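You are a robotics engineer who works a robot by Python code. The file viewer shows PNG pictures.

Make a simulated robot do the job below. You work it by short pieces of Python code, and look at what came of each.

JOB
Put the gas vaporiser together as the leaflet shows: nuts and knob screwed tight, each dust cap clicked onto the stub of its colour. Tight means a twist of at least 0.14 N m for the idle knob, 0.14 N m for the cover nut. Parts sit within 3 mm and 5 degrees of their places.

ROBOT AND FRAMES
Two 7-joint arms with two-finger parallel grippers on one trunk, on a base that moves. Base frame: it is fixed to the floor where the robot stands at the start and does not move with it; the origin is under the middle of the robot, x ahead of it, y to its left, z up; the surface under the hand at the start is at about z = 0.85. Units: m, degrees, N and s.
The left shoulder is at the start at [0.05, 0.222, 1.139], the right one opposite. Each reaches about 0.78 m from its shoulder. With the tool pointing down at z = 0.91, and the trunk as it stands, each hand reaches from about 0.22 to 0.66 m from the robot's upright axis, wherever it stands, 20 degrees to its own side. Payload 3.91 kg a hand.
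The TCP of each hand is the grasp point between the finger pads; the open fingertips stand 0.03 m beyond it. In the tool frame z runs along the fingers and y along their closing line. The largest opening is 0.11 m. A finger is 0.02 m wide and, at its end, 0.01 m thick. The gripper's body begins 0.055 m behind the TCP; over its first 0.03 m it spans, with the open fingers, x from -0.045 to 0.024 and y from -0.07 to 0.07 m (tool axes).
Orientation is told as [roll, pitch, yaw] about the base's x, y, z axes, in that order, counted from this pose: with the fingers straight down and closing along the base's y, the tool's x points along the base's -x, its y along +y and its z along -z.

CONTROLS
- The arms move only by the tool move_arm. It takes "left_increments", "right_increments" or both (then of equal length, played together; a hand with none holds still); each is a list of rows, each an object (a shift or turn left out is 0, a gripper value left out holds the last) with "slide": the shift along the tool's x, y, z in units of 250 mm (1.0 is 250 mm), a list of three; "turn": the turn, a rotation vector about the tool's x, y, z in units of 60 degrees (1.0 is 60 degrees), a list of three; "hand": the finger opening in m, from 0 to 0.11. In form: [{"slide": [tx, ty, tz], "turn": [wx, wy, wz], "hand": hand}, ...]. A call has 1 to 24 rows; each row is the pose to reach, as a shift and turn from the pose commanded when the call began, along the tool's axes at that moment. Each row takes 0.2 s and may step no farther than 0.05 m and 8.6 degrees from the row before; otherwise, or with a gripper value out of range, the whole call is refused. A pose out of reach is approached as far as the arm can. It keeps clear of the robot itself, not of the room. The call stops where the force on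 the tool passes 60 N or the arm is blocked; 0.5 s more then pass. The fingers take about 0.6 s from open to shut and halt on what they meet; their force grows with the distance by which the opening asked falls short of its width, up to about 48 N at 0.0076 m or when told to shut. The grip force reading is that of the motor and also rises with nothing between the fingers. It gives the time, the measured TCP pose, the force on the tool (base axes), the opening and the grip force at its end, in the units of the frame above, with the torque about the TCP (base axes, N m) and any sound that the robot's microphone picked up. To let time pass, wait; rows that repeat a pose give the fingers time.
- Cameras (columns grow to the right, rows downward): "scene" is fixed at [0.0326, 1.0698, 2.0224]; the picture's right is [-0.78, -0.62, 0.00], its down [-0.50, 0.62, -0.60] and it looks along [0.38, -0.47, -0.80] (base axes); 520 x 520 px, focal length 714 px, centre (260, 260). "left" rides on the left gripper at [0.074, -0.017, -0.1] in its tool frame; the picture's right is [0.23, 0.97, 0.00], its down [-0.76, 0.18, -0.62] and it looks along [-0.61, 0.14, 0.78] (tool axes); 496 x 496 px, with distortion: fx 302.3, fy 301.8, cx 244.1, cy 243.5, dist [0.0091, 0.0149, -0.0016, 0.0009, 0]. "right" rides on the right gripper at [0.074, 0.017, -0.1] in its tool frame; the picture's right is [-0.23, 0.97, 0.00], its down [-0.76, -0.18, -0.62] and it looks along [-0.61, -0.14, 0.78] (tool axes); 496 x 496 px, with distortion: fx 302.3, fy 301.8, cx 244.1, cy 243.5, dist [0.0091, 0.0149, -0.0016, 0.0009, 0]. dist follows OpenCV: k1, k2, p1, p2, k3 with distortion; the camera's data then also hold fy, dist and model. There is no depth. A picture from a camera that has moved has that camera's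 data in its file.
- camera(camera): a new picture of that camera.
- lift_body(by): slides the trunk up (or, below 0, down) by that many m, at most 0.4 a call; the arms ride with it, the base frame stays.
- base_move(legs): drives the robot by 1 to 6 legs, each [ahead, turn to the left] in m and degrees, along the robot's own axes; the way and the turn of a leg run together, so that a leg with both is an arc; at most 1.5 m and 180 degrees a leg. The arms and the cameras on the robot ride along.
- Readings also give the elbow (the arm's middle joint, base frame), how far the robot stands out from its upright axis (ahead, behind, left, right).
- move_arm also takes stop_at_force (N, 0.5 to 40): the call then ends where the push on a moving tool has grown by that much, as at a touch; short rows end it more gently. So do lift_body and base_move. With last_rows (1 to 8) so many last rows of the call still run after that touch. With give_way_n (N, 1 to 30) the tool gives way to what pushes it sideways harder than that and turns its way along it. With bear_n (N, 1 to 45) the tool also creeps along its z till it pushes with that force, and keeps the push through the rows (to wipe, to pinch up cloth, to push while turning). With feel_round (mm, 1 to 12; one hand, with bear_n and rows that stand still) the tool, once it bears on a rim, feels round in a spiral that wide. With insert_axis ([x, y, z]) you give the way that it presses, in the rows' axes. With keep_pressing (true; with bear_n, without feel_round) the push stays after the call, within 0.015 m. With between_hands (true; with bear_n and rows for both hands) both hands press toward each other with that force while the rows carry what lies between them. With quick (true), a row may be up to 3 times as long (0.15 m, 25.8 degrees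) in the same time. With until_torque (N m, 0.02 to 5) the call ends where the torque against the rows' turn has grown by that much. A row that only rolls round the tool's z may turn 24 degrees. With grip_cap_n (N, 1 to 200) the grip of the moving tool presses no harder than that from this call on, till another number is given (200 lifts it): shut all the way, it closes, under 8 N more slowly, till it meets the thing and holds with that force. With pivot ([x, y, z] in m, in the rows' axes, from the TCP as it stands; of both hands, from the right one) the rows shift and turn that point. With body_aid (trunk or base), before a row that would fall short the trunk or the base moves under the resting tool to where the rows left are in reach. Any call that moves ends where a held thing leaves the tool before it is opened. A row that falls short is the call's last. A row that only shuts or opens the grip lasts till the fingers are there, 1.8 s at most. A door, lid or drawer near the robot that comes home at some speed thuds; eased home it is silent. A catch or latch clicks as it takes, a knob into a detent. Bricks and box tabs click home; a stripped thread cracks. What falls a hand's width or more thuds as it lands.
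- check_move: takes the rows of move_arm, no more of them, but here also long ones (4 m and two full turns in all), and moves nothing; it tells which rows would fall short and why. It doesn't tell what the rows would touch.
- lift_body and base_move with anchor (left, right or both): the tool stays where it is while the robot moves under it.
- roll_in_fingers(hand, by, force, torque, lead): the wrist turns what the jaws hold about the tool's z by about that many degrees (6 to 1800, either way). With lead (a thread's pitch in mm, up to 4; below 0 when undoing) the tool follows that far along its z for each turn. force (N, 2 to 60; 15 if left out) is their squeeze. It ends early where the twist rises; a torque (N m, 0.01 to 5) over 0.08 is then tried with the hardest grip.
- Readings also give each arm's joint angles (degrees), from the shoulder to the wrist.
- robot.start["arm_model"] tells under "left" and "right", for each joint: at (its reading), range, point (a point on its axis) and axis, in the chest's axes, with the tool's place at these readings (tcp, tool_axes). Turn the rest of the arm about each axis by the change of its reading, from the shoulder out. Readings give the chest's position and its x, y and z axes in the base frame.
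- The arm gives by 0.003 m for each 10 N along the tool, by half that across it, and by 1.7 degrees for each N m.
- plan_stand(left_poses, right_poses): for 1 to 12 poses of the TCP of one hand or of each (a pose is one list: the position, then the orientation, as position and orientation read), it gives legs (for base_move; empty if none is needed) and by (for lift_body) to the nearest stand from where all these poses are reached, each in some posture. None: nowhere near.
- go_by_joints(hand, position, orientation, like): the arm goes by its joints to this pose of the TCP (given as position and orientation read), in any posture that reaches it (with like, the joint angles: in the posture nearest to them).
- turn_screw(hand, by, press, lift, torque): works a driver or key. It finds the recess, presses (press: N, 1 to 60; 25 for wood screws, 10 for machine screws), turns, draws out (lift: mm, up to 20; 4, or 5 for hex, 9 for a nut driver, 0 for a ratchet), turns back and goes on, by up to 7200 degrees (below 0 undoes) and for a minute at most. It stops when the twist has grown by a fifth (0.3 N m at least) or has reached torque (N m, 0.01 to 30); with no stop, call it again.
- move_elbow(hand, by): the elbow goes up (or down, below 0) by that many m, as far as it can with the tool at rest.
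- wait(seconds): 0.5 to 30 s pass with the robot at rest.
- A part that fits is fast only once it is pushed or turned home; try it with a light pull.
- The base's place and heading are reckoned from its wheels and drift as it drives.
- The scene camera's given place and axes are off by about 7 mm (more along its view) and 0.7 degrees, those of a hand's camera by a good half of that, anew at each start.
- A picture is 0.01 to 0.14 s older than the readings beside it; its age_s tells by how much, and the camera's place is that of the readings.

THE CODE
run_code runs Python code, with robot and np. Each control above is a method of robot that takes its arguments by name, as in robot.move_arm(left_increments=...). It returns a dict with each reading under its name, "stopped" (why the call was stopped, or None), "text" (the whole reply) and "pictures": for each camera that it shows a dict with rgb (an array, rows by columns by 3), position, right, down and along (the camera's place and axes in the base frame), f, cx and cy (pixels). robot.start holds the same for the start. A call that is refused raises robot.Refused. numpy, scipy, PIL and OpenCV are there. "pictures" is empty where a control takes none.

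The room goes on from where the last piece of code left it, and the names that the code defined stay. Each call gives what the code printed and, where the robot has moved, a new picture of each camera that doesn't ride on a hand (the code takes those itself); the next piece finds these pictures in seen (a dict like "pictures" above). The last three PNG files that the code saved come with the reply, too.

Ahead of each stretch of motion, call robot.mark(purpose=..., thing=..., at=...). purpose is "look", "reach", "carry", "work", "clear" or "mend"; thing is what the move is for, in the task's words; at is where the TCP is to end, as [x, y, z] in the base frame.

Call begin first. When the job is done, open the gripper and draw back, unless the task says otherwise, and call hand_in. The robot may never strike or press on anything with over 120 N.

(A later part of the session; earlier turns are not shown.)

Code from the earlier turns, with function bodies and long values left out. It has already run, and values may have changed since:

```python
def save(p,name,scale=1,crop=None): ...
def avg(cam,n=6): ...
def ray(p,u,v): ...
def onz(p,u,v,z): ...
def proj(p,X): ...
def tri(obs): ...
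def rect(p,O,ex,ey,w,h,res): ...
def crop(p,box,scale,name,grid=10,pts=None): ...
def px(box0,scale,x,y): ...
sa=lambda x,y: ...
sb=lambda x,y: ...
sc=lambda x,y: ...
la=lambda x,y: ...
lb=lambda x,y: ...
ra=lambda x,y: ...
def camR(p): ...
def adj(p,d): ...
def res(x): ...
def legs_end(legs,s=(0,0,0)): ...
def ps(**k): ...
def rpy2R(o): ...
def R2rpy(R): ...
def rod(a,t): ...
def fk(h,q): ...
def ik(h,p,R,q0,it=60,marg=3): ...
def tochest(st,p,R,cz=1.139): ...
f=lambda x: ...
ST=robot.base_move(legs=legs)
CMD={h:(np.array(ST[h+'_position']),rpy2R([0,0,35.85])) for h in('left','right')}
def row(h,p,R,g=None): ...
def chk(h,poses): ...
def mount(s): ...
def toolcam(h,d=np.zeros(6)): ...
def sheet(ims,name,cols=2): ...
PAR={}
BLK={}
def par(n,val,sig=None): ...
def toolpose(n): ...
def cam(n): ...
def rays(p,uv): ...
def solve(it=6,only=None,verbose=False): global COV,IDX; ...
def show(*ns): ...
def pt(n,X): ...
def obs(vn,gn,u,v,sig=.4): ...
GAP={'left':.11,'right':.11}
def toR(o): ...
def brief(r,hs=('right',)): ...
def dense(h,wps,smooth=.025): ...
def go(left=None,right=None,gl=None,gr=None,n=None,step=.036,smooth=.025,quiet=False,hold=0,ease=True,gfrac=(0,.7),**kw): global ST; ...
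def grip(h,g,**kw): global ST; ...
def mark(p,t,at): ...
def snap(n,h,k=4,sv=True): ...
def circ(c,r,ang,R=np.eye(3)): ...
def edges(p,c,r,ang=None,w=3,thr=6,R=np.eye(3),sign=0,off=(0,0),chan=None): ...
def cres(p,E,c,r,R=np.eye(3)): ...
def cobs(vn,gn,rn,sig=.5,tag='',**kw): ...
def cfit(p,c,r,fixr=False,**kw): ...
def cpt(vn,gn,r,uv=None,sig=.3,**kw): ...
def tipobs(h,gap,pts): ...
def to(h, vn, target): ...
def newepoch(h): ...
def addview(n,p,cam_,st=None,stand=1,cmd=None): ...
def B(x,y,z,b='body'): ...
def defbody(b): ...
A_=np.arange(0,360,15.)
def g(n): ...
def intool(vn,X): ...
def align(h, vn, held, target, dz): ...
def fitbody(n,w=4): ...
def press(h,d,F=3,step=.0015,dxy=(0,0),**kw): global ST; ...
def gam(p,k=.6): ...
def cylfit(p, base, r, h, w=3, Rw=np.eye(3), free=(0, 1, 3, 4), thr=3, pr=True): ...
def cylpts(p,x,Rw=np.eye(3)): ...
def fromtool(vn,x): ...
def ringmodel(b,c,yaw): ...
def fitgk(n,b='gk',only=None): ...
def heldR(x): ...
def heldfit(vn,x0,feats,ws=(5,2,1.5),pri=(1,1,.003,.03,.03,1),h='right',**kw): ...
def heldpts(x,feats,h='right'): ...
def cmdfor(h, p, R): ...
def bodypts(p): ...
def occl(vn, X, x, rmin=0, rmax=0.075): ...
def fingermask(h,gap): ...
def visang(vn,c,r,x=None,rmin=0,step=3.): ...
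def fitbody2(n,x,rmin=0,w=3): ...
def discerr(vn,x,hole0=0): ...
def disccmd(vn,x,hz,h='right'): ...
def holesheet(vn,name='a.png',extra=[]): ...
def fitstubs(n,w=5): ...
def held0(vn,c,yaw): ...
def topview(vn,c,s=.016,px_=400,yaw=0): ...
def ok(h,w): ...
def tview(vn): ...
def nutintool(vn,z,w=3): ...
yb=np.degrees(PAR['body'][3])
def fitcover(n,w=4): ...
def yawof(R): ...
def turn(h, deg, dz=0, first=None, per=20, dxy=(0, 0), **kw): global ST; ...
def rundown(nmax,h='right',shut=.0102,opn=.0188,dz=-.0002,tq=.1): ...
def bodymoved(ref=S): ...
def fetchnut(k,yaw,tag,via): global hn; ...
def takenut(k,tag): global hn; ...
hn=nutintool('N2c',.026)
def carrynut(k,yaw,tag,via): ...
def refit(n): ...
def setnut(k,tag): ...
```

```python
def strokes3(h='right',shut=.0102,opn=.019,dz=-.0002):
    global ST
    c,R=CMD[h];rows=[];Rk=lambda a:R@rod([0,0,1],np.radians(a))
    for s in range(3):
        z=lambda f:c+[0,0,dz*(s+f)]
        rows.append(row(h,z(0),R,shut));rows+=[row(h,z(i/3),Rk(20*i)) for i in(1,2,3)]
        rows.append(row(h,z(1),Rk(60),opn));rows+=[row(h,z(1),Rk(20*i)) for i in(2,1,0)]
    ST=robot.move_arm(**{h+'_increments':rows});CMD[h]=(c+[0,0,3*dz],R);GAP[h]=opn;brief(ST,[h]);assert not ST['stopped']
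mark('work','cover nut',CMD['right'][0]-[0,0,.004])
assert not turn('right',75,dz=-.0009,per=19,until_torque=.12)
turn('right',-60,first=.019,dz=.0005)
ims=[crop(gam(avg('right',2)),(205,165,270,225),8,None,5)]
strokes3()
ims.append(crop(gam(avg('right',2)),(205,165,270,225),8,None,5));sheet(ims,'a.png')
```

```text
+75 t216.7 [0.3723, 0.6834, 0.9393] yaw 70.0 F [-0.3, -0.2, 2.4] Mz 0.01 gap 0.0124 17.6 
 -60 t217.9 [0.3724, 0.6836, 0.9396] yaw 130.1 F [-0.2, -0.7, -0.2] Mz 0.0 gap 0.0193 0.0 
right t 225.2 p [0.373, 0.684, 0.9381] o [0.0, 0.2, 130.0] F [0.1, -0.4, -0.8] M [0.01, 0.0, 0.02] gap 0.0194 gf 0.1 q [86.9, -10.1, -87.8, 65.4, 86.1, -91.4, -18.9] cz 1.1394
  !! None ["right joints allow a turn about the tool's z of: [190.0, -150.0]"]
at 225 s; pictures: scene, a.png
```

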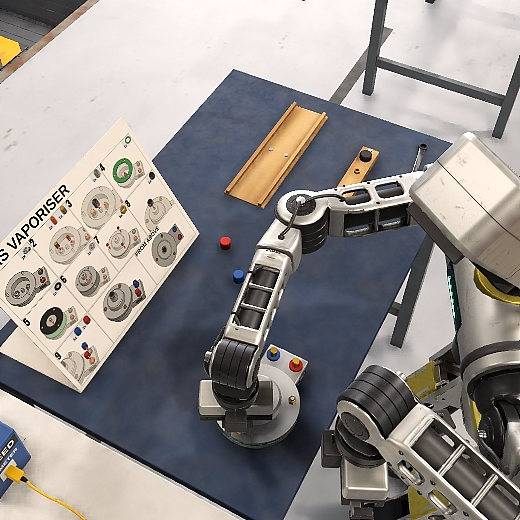

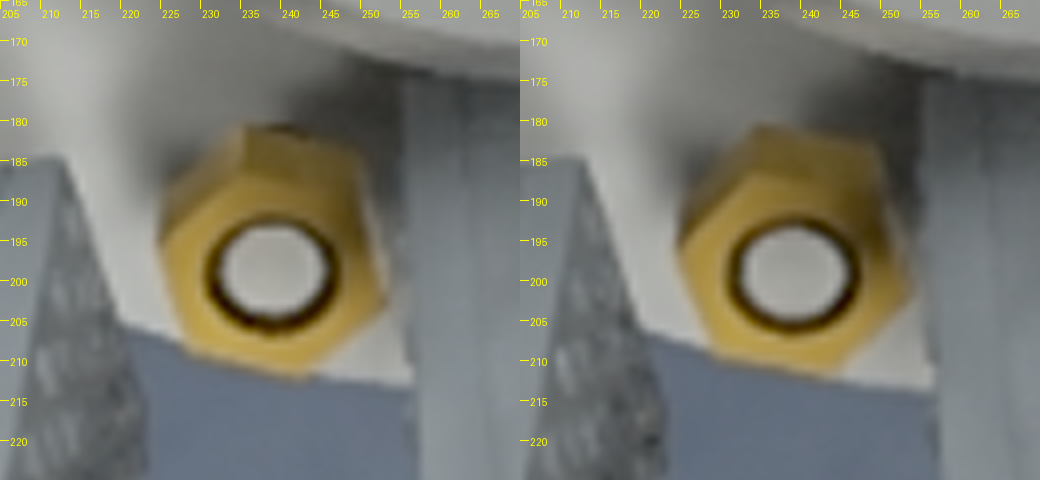

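```python
for i in range(4): strokes3(dz=-.00025)
crop(gam(avg('right',2)),(205,165,270,225),8,'b.png',5)
st=rundown(4)
if not st: st=rundown(9,dz=0)
print(st)
```

```text
right t 232.0 p [0.3738, 0.6832, 0.9371] o [-0.1, 0.1, 130.0] F [0.0, 0.2, 0.4] M [0.01, 0.0, -0.02] gap 0.0194 gf 0.1 q [86.5, -9.9, -87.4, 65.7, 85.4, -91.6, -18.7] cz 1.1393
  !! None ["right joints allow a turn about the tool's z of: [190.0, -150.0]"]
right t 239.3 p [0.3719, 0.6835, 0.9372] o [0.0, 0.0, 130.2] F [-0.1, 0.8, -0.4] M [-0.01, -0.01, 0.0] gap 0.0194 gf 0.1 q [86.7, -9.8, -87.8, 66.0, 85.9, -91.3, -18.7] cz 1.1393
  !! None ["right joints allow a turn about the tool's z of: [190.0, -150.0]"]
right t 246.6 p [0.3722, 0.6834, 0.9368] o [0.0, 0.1, 129.9] F [0.1, 0.7, 0.4] M [-0.03, -0.02, -0.01] gap 0.0194 gf 0.1 q [86.3, -9.7, -87.8, 66.0, 85.5, -91.1, -18.6] cz 1.1406
  !! None ["right joints allow a turn about the tool's z of: [190.0, -150.0]"]
right t 253.9 p [0.373, 0.6836, 0.9363] o [0.1, 0.1, 129.8] F [0.2, 0.0, 0.2] M [0.02, -0.01, -0.03] gap 0.0194 gf 0.1 q [86.9, -9.9, -88.0, 65.7, 86.2, -91.1, -18.7] cz 1.1388
  !! None ["right joints allow a turn about the tool's z of: [190.0, -150.0]"]
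 +60 t255.3 [0.3729, 0.6835, 0.9361] yaw 69.7 F [-0.1, 0.0, -0.3] Mz 0.03 gap 0.0123 14.9 
 -60 t256.8 [0.3733, 0.6836, 0.9365] yaw 130.0 F [0.4, 0.3, 0.8] Mz -0.01 gap 0.0184 0.0 
 +60 t258.1 [0.3735, 0.6839, 0.9362] yaw 69.5 F [1.8, 1.6, 0.1] Mz -0.02 gap 0.0125 16.1 
 -60 t259.7 [0.3728, 0.6847, 0.9357] yaw 129.8 F [-0.5, -0.3, -1.1] Mz -0.03 gap 0.0182 0.0 
 +60 t261.2 [0.3725, 0.6842, 0.9346] yaw 69.4 F [2.3, 1.9, 0.3] Mz 0.02 gap 0.0127 15.4 
 -60 t262.5 [0.372, 0.6839, 0.9346] yaw 130.2 F [0.4, -1.0, 0.0] Mz 0.02 gap 0.0185 0.1 
 +60 t264.0 [0.3725, 0.6839, 0.9344] yaw 69.5 F [-1.2, 2.1, -0.6] Mz 0.0 gap 0.0123 15.6 
 -60 t265.4 [0.3725, 0.6838, 0.9341] yaw 129.8 F [0.4, -0.7, -0.2] Mz -0.03 gap 0.0186 0.0 
 +60 t267.0 [0.3728, 0.6842, 0.9346] yaw 69.9 F [-1.3, 0.3, 0.2] Mz -0.01 gap 0.0124 15.4 
 -60 t268.4 [0.3728, 0.6842, 0.9349] yaw 130.1 F [-0.5, -1.1, -0.2] Mz 0.02 gap 0.0183 0.1 
 +60 t269.9 [0.3728, 0.684, 0.935] yaw 69.9 F [0.1, -0.7, 0.2] Mz 0.0 gap 0.0125 16.2 
 -60 t271.1 [0.373, 0.684, 0.9348] yaw 130.2 F [-0.2, 0.6, 0.5] Mz -0.02 gap 0.0183 0.2 
 +60 t272.6 [0.3728, 0.684, 0.9346] yaw 69.4 F [-2.1, -2.1, -0.3] Mz 0.01 gap 0.0124 16.5 
 -60 t274.0 [0.3723, 0.684, 0.9375] yaw 130.0 F [-0.5, -0.8, -0.1] Mz 0.0 gap 0.0185 0.1 
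 +48 t275.7 [0.372, 0.6837, 0.937] yaw 82.0 F [0.2, -0.7, 0.6] Mz -0.1 gap 0.0123 16.1 ['stopped in row 4 (right hand): the torque grew by the amount asked; the commanded pose is now the measured one']
True
at 276 s; pictures: scene, b.png, a.png
```

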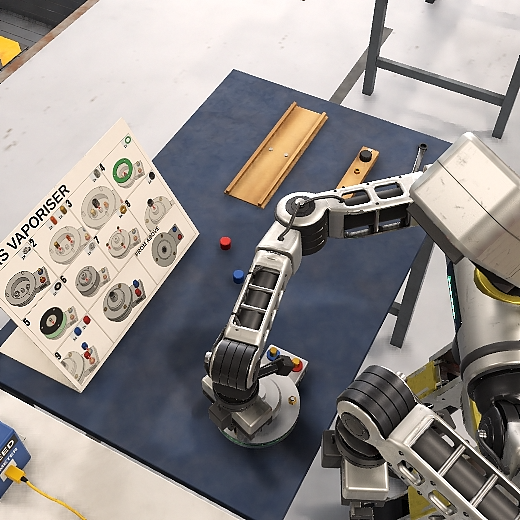

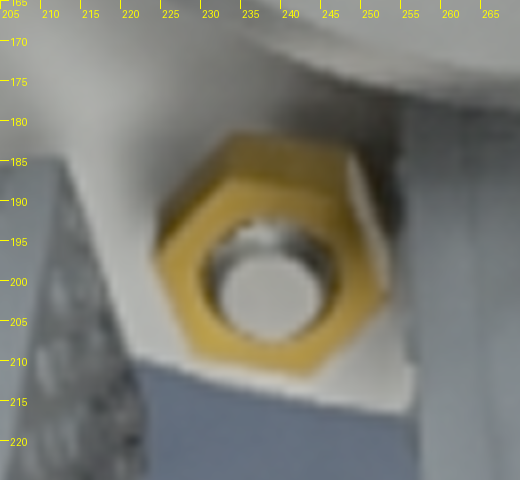

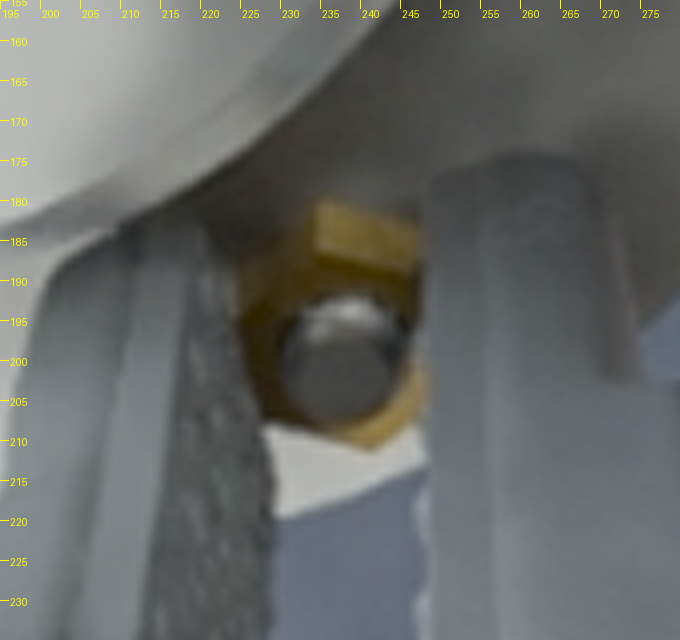

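```python
def tighten(shut,h='right',goal=.205,n=7):
    ms=[]
    for i in range(n):
        turn(h,6 if i==0 else 2.5,per=1.5,first=shut if i==0 else None,until_torque=.45 if i==0 else .15);ms.append(ST[h+'_moment'][2])
        if ms[-1]>goal+.04 or (len(ms)>1 and ms[-1]>goal and ms[-2]>goal-.05): break
    return ms
ms=tighten(.007);bodymoved();crop(gam(avg('right',2)),(195,155,280,235),8,'a.png',5);
```

```text
+6 t277.2 [0.372, 0.6836, 0.937] yaw 76.8 F [-0.5, -0.6, 0.3] Mz 0.18 gap 0.0122 26.0 
  +2 t277.9 [0.3719, 0.6836, 0.937] yaw 74.4 F [0.6, 0.0, -0.3] Mz 0.22 gap 0.0122 25.8 
body shift px [(0.0, 0.2, 0.94), (0.2, 0.2, 0.69), (4.0, 3.8, 0.61)]
at 278 s; pictures: scene, a.png
```

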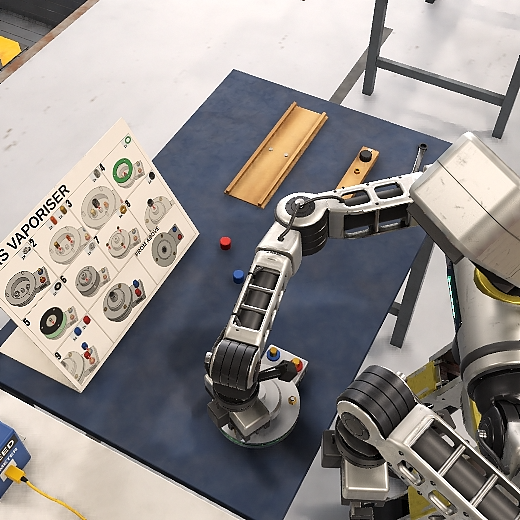

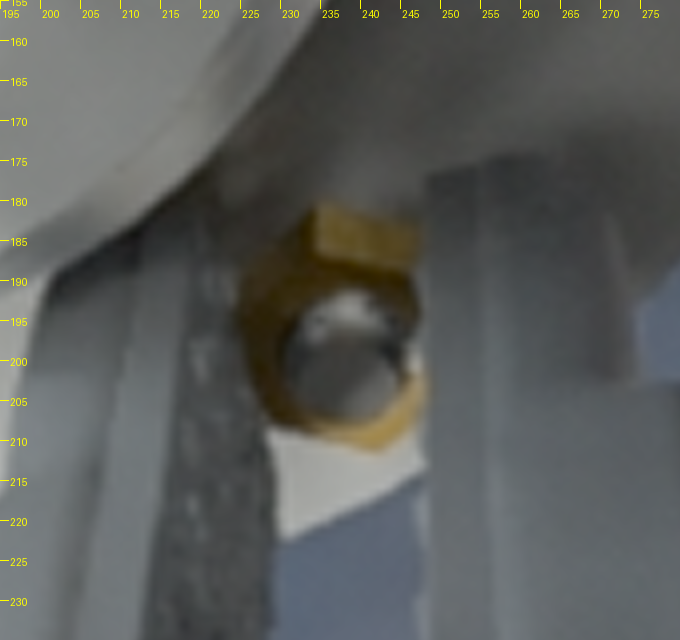

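```python
CMD['right']=(np.r_[CMD['right'][0][:2],ST['right_position'][2]],CMD['right'][1]);newepoch('right');c=CMD['right'][0]
mark('clear','cover nut',c+[0,0,.06])
grip('right',.0188)
go(right=[(c+[0,.002,.055],None)],n=3,quiet=True)
snap('N2g','right',sv=False);refit('N2g');solve(4);crop(cam('N2g'),(60,0,440,260),3,'c.png',20,bodypts(cam('N2g')))
fetchnut('nut3',47,'N3',[(c+[.04,-.04,.085],[0,0,72])])
```

```text
right t 278.5 p [0.3719, 0.6835, 0.937] o [-0.1, 0.1, 73.8] F [0.1, 0.3, 0.2] M [0.01, 0.01, -0.01] gap 0.0192 gf 0.0 q [85.5, -10.0, -86.5, 65.7, 84.1, -92.2, 37.5] cz 1.1378
  !! None ['left_mean force: [-0.39, -0.25, -0.13]', 'right_mean force: [0.04, -0.19, 0.35]', "right joints allow a turn about the tool's z of: [130.0, -210.0]"]
every row is in reach
right t 284.5 p [0.5719, 0.0244, 0.9216] o [0.1, 0.1, 47.0] F [0.5, 0.4, -0.4] M [0.04, -0.02, -0.02] gap 0.0253 gf 0.3 q [79.7, 119.2, -89.8, 115.8, 90.8, -80.0, -14.7] cz 1.1385
  !! None ["right joints allow a turn about the tool's z of: [180.0, -150.0]"]
cfit [0.5702 0.024  0.8737] r 0.00424 n 48 med 0.10
nut3 [0.5693 0.0246 0.8736] +- [0.0004 0.0003 0.0006]
at 284 s; pictures: scene, c.png, r.png
```

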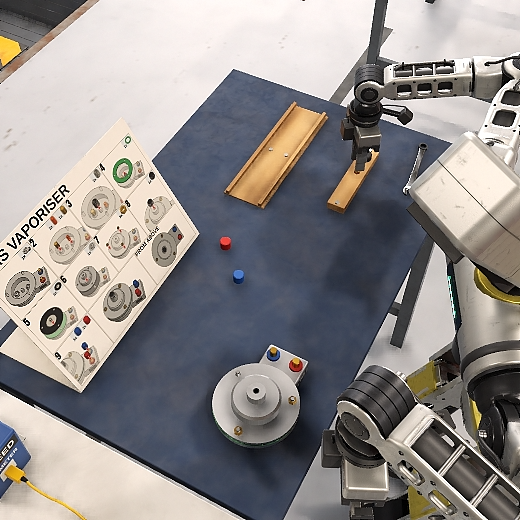

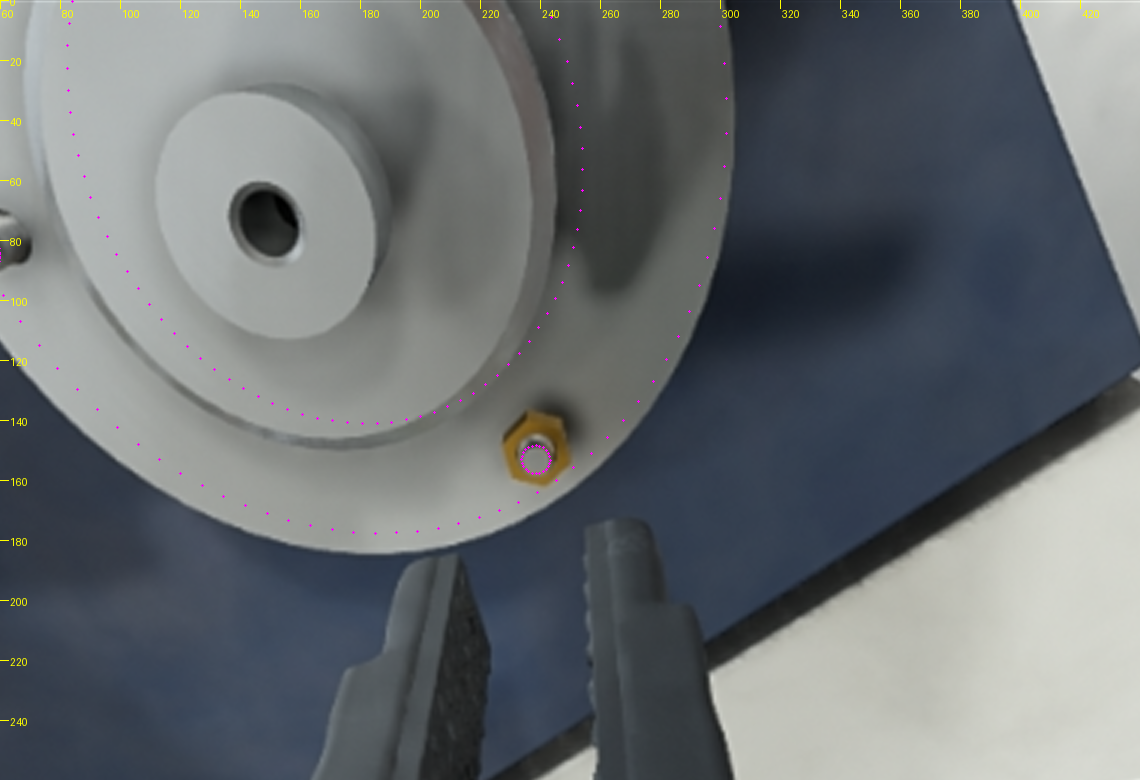

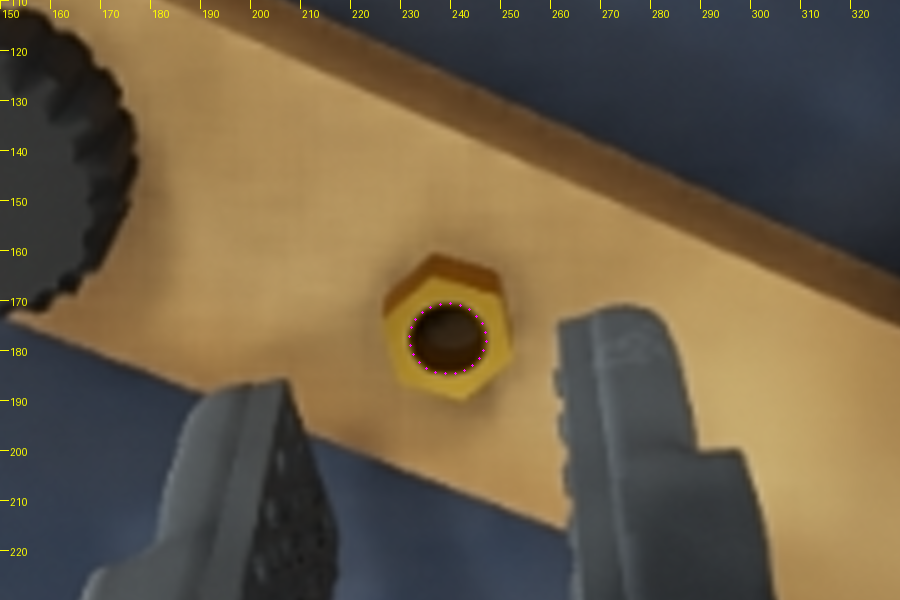

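```python
tag='N3';k='nut3'
go(right=[(align('right',tag+'a',np.array([0,0,.0255]),PAR[k],0),None)],n=3)
snap(tag+'b','right',sv=False);cpt(tag+'b',k,.0042,w=4,sign=1);solve(4);d=intool(tag+'b',PAR[k]);print(d)
crop(cam(tag+'b'),(100,120,285,230),5,'b.png')
assert abs(d[0])<.0013 and abs(d[1])<.003 and abs(d[2]-.0256)<.0014
grip('right',.009)
snap(tag+'c','right',sv=False);hn=nutintool(tag+'c',d[2]);assert .0115<ST['right_finger_gap']<.013
yaw=yb-120+45;R_=rpy2R([0,0,yaw]);s=g('stud3t');end=s-R_@(hn+[0,0,.007]);c=CMD['right'][0]
w=[(c+[-.005,.015,.06],None),cmdfor('right',end+[.012,-.03,.055],R_),cmdfor('right',end+[0,0,.018],R_)]
ok('right',w+[cmdfor('right',end,[0,0,yaw-80])])
mark('carry','cover nut',end-[0,0,.004])
go(right=w,smooth=.03)
snap(tag+'d','right');refit(tag+'d');solve(4);print(intool(tag+'d',s),hn)
crop(gam(cam(tag+'d')),(195,150,285,230),10,'a.png',5,bodypts(cam(tag+'d')));
```

```text
right t 285.3 p [0.5698, 0.0245, 0.8984] o [0.1, 0.1, 47.0] F [0.4, 0.1, -0.3] M [-0.02, 0.02, 0.01] gap 0.0253 gf 0.1 q [78.5, 118.2, -93.7, 115.4, 89.0, -75.3, -14.1] cz 1.1385
  !! None ["right joints allow a turn about the tool's z of: [180.0, -150.0]"]
cfit [0.5684 0.0234 0.8736] r 0.00422 n 48 med 0.09
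[ 0.0009 -0.0003  0.0257]
right t 285.9 p [0.5698, 0.0244, 0.8985] o [0.1, 0.1, 47.0] F [0.4, -0.5, 1.4] M [0.01, -0.01, -0.01] gap 0.0122 gf 18.7 q [78.5, 118.2, -93.7, 115.4, 89.0, -75.3, -14.1] cz 1.1385
  !! None ['left_mean force: [-0.07, -0.11, -0.04]', 'right_mean force: [-0.16, 0.18, -0.03]', "right joints allow a turn about the tool's z of: [180.0, -150.0]"]
cfit [ 0.0003 -0.0001  0.0257] r 0.00429 n 48 med 0.10
every row is in reach
right t 290.5 p [0.4424, 0.6008, 0.9601] o [-0.1, 0.1, 25.0] F [0.0, -0.7, -0.4] M [0.01, 0.04, 0.01] gap 0.0122 gf 18.5 q [86.6, 10.6, -83.5, 86.1, 86.4, -95.8, 85.9] cz 1.1382
  !! None ["right joints allow a turn about the tool's z of: [80.0, -250.0]"]
[-0.      0.0011  0.0504] [ 0.0003 -0.0001  0.0257]
at 291 s; pictures: scene, b.png, r.png, a.png
```

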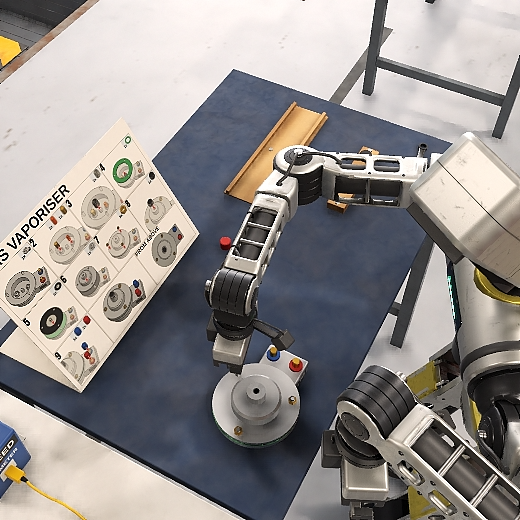

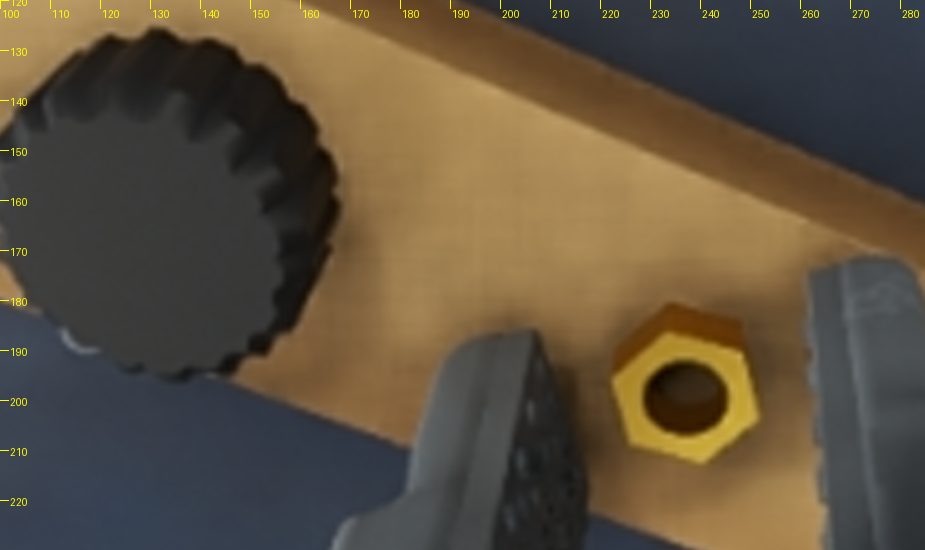

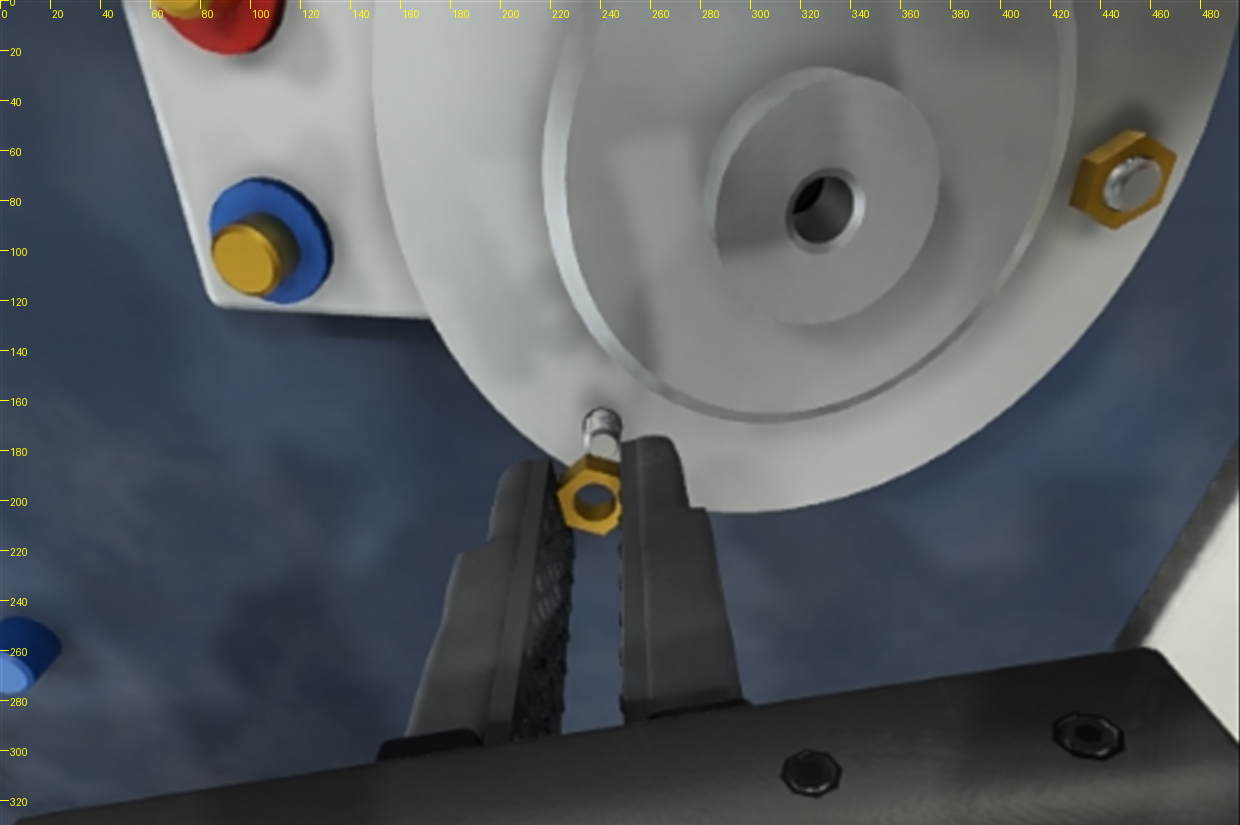

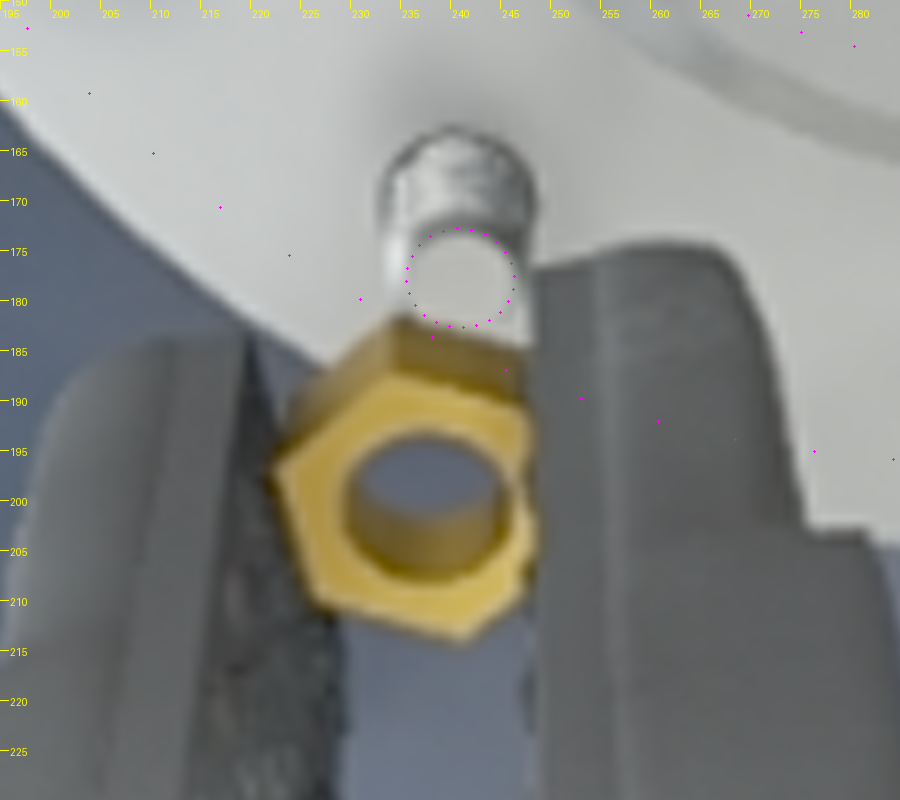

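```python
obs('N3d','stud3t',241,178.2,.3);cpt('N3d','bstub',.0065,w=2);solve(4)
d=setnut(3,'N3')
if np.abs(d[:2]).max()<.0008 and d[2]<.0042:
    mark('work','cover nut',CMD['right'][0]-[0,0,.004])
    assert not turn('right',72,dz=-.0009,per=19,until_torque=.12)
    turn('right',-60,first=.019,dz=.0005)
    ims=[crop(gam(avg('right',2)),(205,165,270,225),8,None,5)]
    strokes3()
    ims.append(crop(gam(avg('right',2)),(205,165,270,225),8,None,5));sheet(ims,'b.png')
```

```text
cfit [0.424  0.5217 0.8967] r 0.00695 n 45 med 0.08
[ 0.0016 -0.0006 -0.0035]
right t 294.3 p [0.4429, 0.6014, 0.9387] o [-0.1, 0.2, 25.0] F [0.6, -0.4, 0.1] M [-0.02, -0.06, 0.02] gap 0.0122 gf 18.5 q [84.3, 10.5, -84.9, 85.7, 84.2, -93.8, 85.5] cz 1.1381
  !! stopped in row 11 (right hand): the force on the tool changed by as much as was asked; the commanded pose now lies on the row's line, as far along as the tool got ["right joints allow a turn about the tool's z of: [90.0, -250.0]", "stopped in row 11 (right hand): the force on the tool changed by as much as was asked; the commanded pose now lies on the row's line, as far along as the tool got"]
stud top from nut top [0.0005 0.0003 0.0008]
 +72 t295.8 [0.4425, 0.6009, 0.9375] yaw -47.3 F [0.0, -3.0, 2.8] Mz 0.0 gap 0.0122 18.9 
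 -60 t297.7 [0.4418, 0.6016, 0.9371] yaw 12.9 F [0.5, 0.0, 0.9] Mz 0.0 gap 0.0195 0.0 
right t 304.9 p [0.4414, 0.6018, 0.9363] o [0.1, 0.4, 12.8] F [0.2, 0.4, 0.8] M [0.0, 0.02, 0.02] gap 0.0185 gf 0.0 q [83.2, 10.5, -83.8, 85.8, 83.2, -94.2, 97.6] cz 1.1393
  !! None ["right joints allow a turn about the tool's z of: [70.0, -270.0]"]
at 305 s; pictures: scene, a.png, b.png
```

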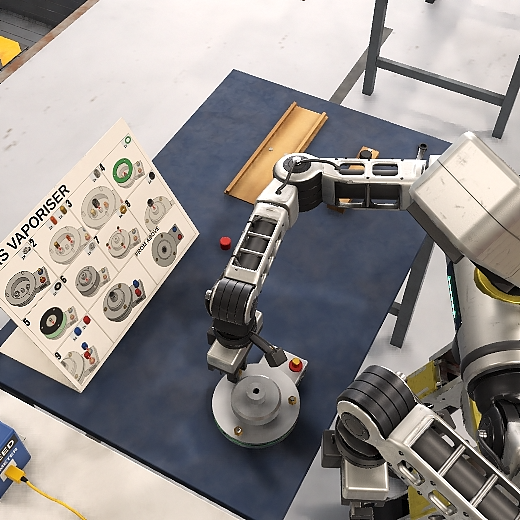

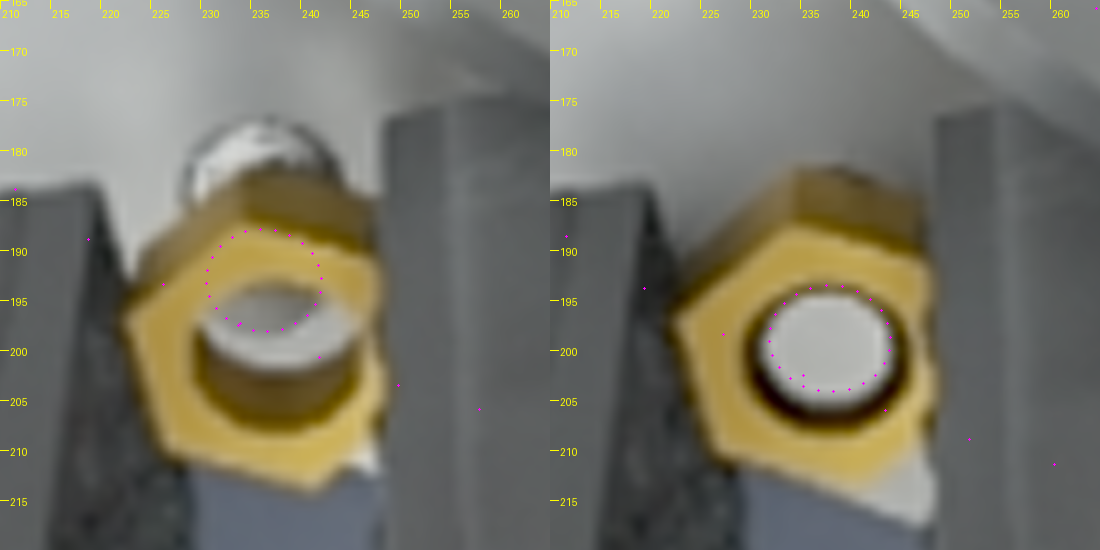

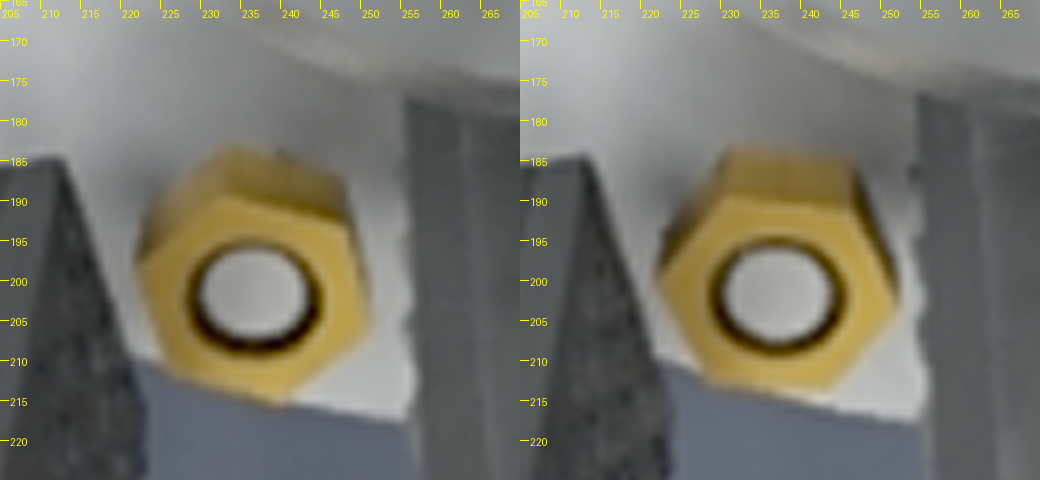

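```python
for i in range(4): strokes3(dz=-.00018,opn=.0195)
crop(gam(avg('right',2)),(205,165,270,225),8,'b.png',5)
st=rundown(11,dz=0,opn=.0192)
print(st)
```

```text
right t 311.9 p [0.4413, 0.6018, 0.936] o [-0.2, 0.1, 13.1] F [0.6, 0.4, 0.2] M [0.05, -0.02, 0.01] gap 0.0198 gf 0.1 q [83.4, 10.3, -84.2, 85.6, 83.3, -94.3, 97.4] cz 1.1392
  !! None ["right joints allow a turn about the tool's z of: [70.0, -270.0]"]
right t 318.4 p [0.4431, 0.6015, 0.9357] o [0.1, 0.0, 12.9] F [0.7, 0.1, -0.2] M [0.02, -0.01, 0.01] gap 0.0198 gf 0.1 q [83.1, 10.6, -83.9, 86.0, 82.9, -94.2, 97.7] cz 1.139
  !! None ["right joints allow a turn about the tool's z of: [70.0, -270.0]"]
right t 325.3 p [0.4406, 0.603, 0.9334] o [0.0, 0.1, 13.3] F [0.3, 1.1, 0.0] M [0.02, -0.02, 0.03] gap 0.0198 gf 0.1 q [83.4, 10.3, -84.3, 85.8, 83.2, -94.1, 97.6] cz 1.1382
  !! None ["right joints allow a turn about the tool's z of: [70.0, -270.0]"]
right t 332.4 p [0.4421, 0.6027, 0.9345] o [0.0, -0.3, 13.0] F [0.7, 0.1, 0.3] M [0.0, 0.02, -0.02] gap 0.0198 gf 0.0 q [83.3, 10.5, -84.2, 86.1, 82.9, -94.1, 97.7] cz 1.1389
  !! None ["right joints allow a turn about the tool's z of: [70.0, -270.0]"]
 +60 t334.1 [0.4424, 0.6024, 0.9343] yaw -47.4 F [-0.1, 0.0, -0.5] Mz 0.04 gap 0.0123 15.0 
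 -60 t335.7 [0.4417, 0.6026, 0.9329] yaw 12.7 F [0.3, 0.5, 0.1] Mz 0.0 gap 0.0196 0.2 
 +60 t336.9 [0.4419, 0.6021, 0.9327] yaw -47.2 F [0.3, -2.0, -0.4] Mz 0.02 gap 0.0123 15.6 
 -60 t338.4 [0.4413, 0.6024, 0.9328] yaw 12.9 F [0.4, 1.3, 0.1] Mz 0.0 gap 0.0195 0.1 
 +60 t340.3 [0.4416, 0.6024, 0.9328] yaw -47.1 F [-0.2, -0.2, 0.1] Mz -0.02 gap 0.0124 15.9 
 -60 t342.4 [0.4431, 0.6017, 0.9336] yaw 12.7 F [-0.3, -0.7, -0.5] Mz 0.01 gap 0.0196 0.1 
 +60 t343.9 [0.443, 0.6015, 0.9332] yaw -47.3 F [-0.5, 0.9, 0.4] Mz -0.01 gap 0.0123 15.7 
 -60 t345.3 [0.4429, 0.6016, 0.9337] yaw 12.8 F [0.2, 0.9, -0.5] Mz 0.02 gap 0.0194 0.3 
 +60 t346.8 [0.4428, 0.6016, 0.9334] yaw -47.7 F [1.2, -0.1, 2.8] Mz 0.02 gap 0.0126 16.0 
 -60 t348.4 [0.441, 0.602, 0.9335] yaw 13.1 F [-0.6, -1.1, 0.5] Mz 0.03 gap 0.0192 0.0 
 +60 t349.8 [0.4411, 0.6023, 0.9333] yaw -47.2 F [0.1, 0.3, -0.8] Mz 0.03 gap 0.0125 15.3 
 -60 t351.2 [0.4419, 0.6011, 0.9344] yaw 13.1 F [1.1, 0.2, 0.0] Mz 0.05 gap 0.0195 0.1 
 +60 t352.7 [0.4417, 0.601, 0.9343] yaw -47.3 F [-1.2, -0.3, 0.2] Mz 0.07 gap 0.0122 15.8 
 -60 t354.0 [0.4416, 0.601, 0.9343] yaw 13.1 F [-0.4, 0.4, -1.0] Mz 0.0 gap 0.0192 0.1 
 +57 t355.8 [0.4418, 0.6009, 0.9342] yaw -44.4 F [0.4, -0.1, 0.1] Mz -0.02 gap 0.0122 16.5 ['stopped in row 4 (right hand): the torque grew by the amount asked; the commanded pose is now the measured one']
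True
at 356 s; pictures: scene, b.png, a.png
```

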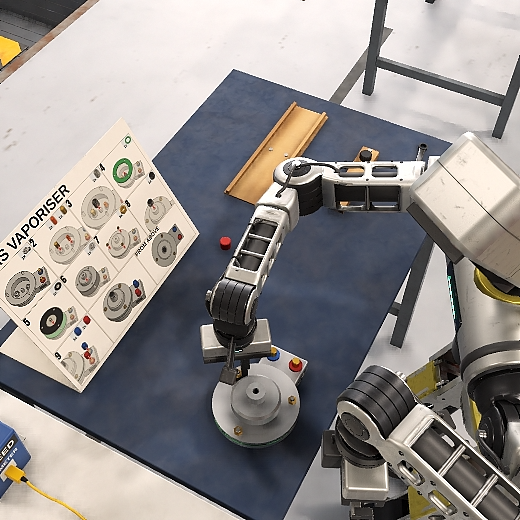

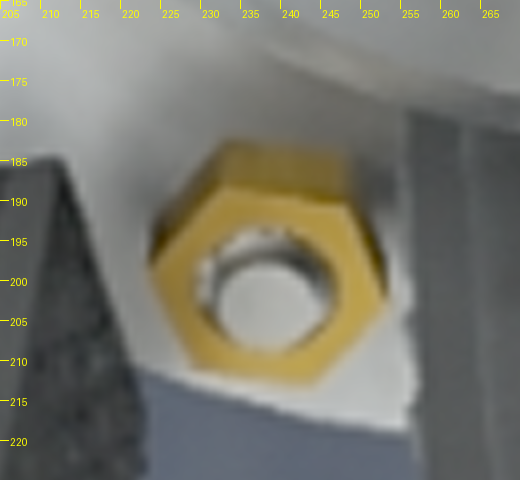

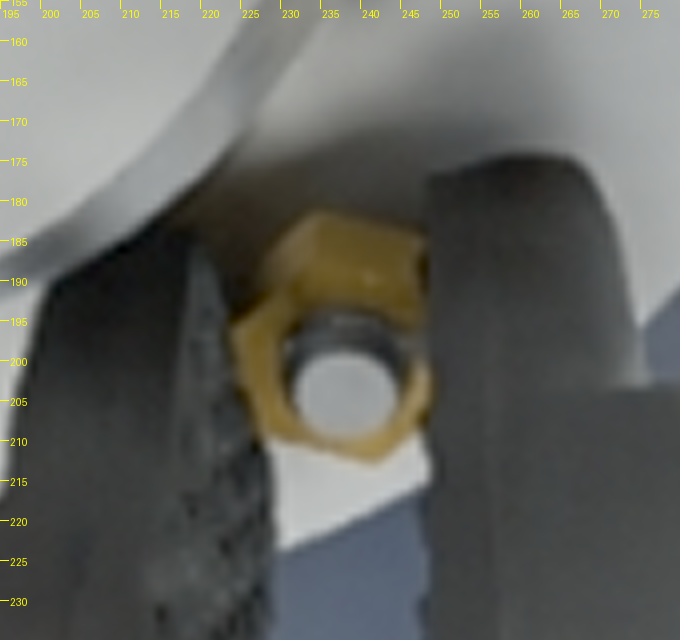

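```python
ms=tighten(.007,n=4);bodymoved();print(ST['right_joint angles'])
for n,uv in(('N3b',(127,166)),('N3a',None)):
    c,r=cpt(n,'knob',.0125,uv,w=4,thr=2,sig=.7)
    solve(3)
show('knob')
sheet([topview(n,PAR['knob'],.025,500) for n in('N3a','N3b')],'a.png')
```

```text
+6 t357.4 [0.4417, 0.601, 0.9342] yaw -49.5 F [0.9, 0.5, 0.1] Mz 0.21 gap 0.0123 26.6 
  +2 t358.0 [0.4417, 0.6009, 0.9341] yaw -51.9 F [-0.9, 2.6, 0.0] Mz 0.24 gap 0.0123 26.1 
body shift px [(-0.2, 0.2, 0.54), (-0.2, 0.0, 0.95), (-2.0, -3.6, 0.89)]
[80.7, 10.6, -81.0, 86.2, 80.6, -96.1, 162.1]
cfit [ 0.5797 -0.0259  0.8794] r 0.01292 n 36 med 0.69
cfit [ 0.5817 -0.0251  0.8784] r 0.01254 n 40 med 0.62
knob [ 0.5805 -0.0257  0.8784] +- [0.0009 0.0004 0.0014]
at 358 s; pictures: scene, a.png
```

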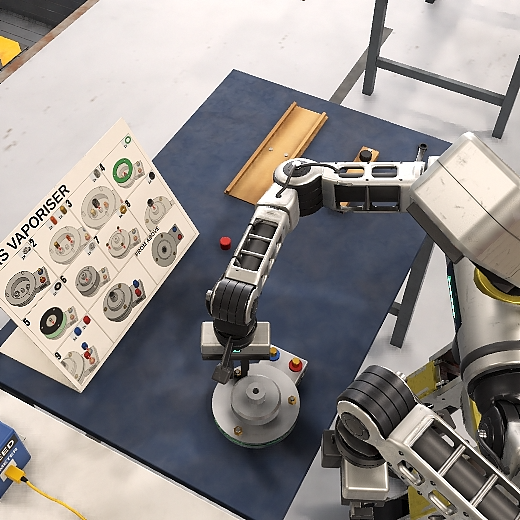

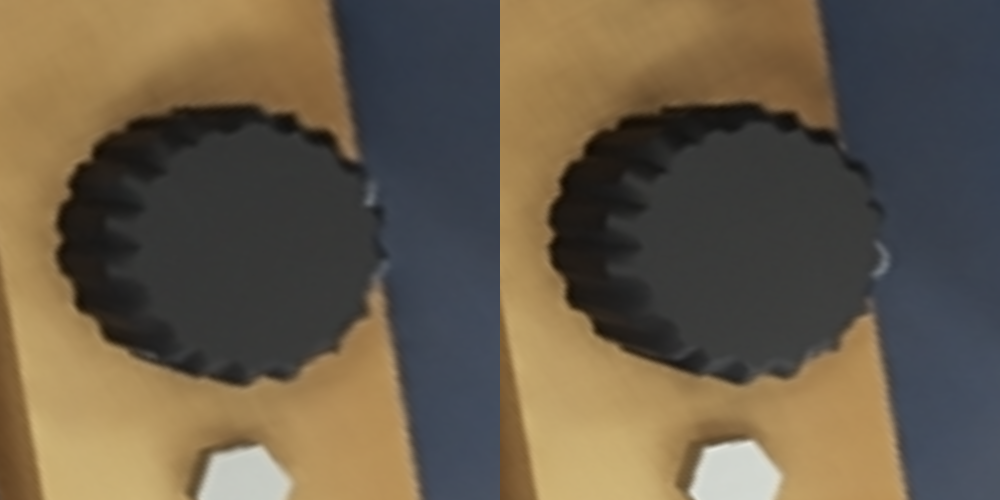

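```python
CMD['right']=(np.r_[CMD['right'][0][:2],ST['right_position'][2]],CMD['right'][1]);newepoch('right');c=CMD['right'][0]
mark('clear','cover nut',c+[0,0,.05])
grip('right',.0188)
go(right=[(c+[.002,-.001,.045],None)],n=3,quiet=True)
snap('N3g','right',sv=False);refit('N3g');solve(4);crop(cam('N3g'),(60,0,440,260),3,'c.png',20,bodypts(cam('N3g')))
kn=PAR['knob'].copy();Rk=rpy2R([0,0,75])
w=[(c+[.025,-.05,.07],[0,0,-42]),cmdfor('right',kn+[-.008,.035,.1],Rk),cmdfor('right',kn+[0,0,.055],Rk)];ok('right',w)
mark('reach','idle knob',kn+[0,0,.022])
go(right=w,gr=.042,smooth=.04,step=.04)
snap('Ka','right');crop(gam(cam('Ka')),(180,120,300,230),8,'a.png',10,proj(cam('Ka'),circ(kn,.0135,A_)));
```

```text
right t 358.7 p [0.4424, 0.6008, 0.9341] o [-0.1, 0.1, -52.7] F [0.0, 0.2, -0.4] M [0.0, -0.01, 0.03] gap 0.0181 gf 0.0 q [80.7, 10.5, -81.0, 86.1, 80.5, -96.4, 162.9] cz 1.1385
  !! None ['left_mean force: [0.06, -0.21, -0.24]', 'right_mean force: [-0.14, 0.5, -0.1]', "right joints allow a turn about the tool's z of: [10.0, -330.0]"]
every row is in reach
right t 364.8 p [0.5838, -0.0261, 0.9312] o [0.1, 0.0, 75.3] F [-0.7, 0.4, 0.4] M [0.0, -0.03, -0.02] gap 0.0424 gf 0.1 q [79.7, 120.9, -88.8, 106.6, 93.0, -81.3, -54.0] cz 1.1403
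  !! None ["right joints allow a turn about the tool's z of: [220.0, -110.0]"]
at 365 s; pictures: scene, c.png, r.png, a.png
```

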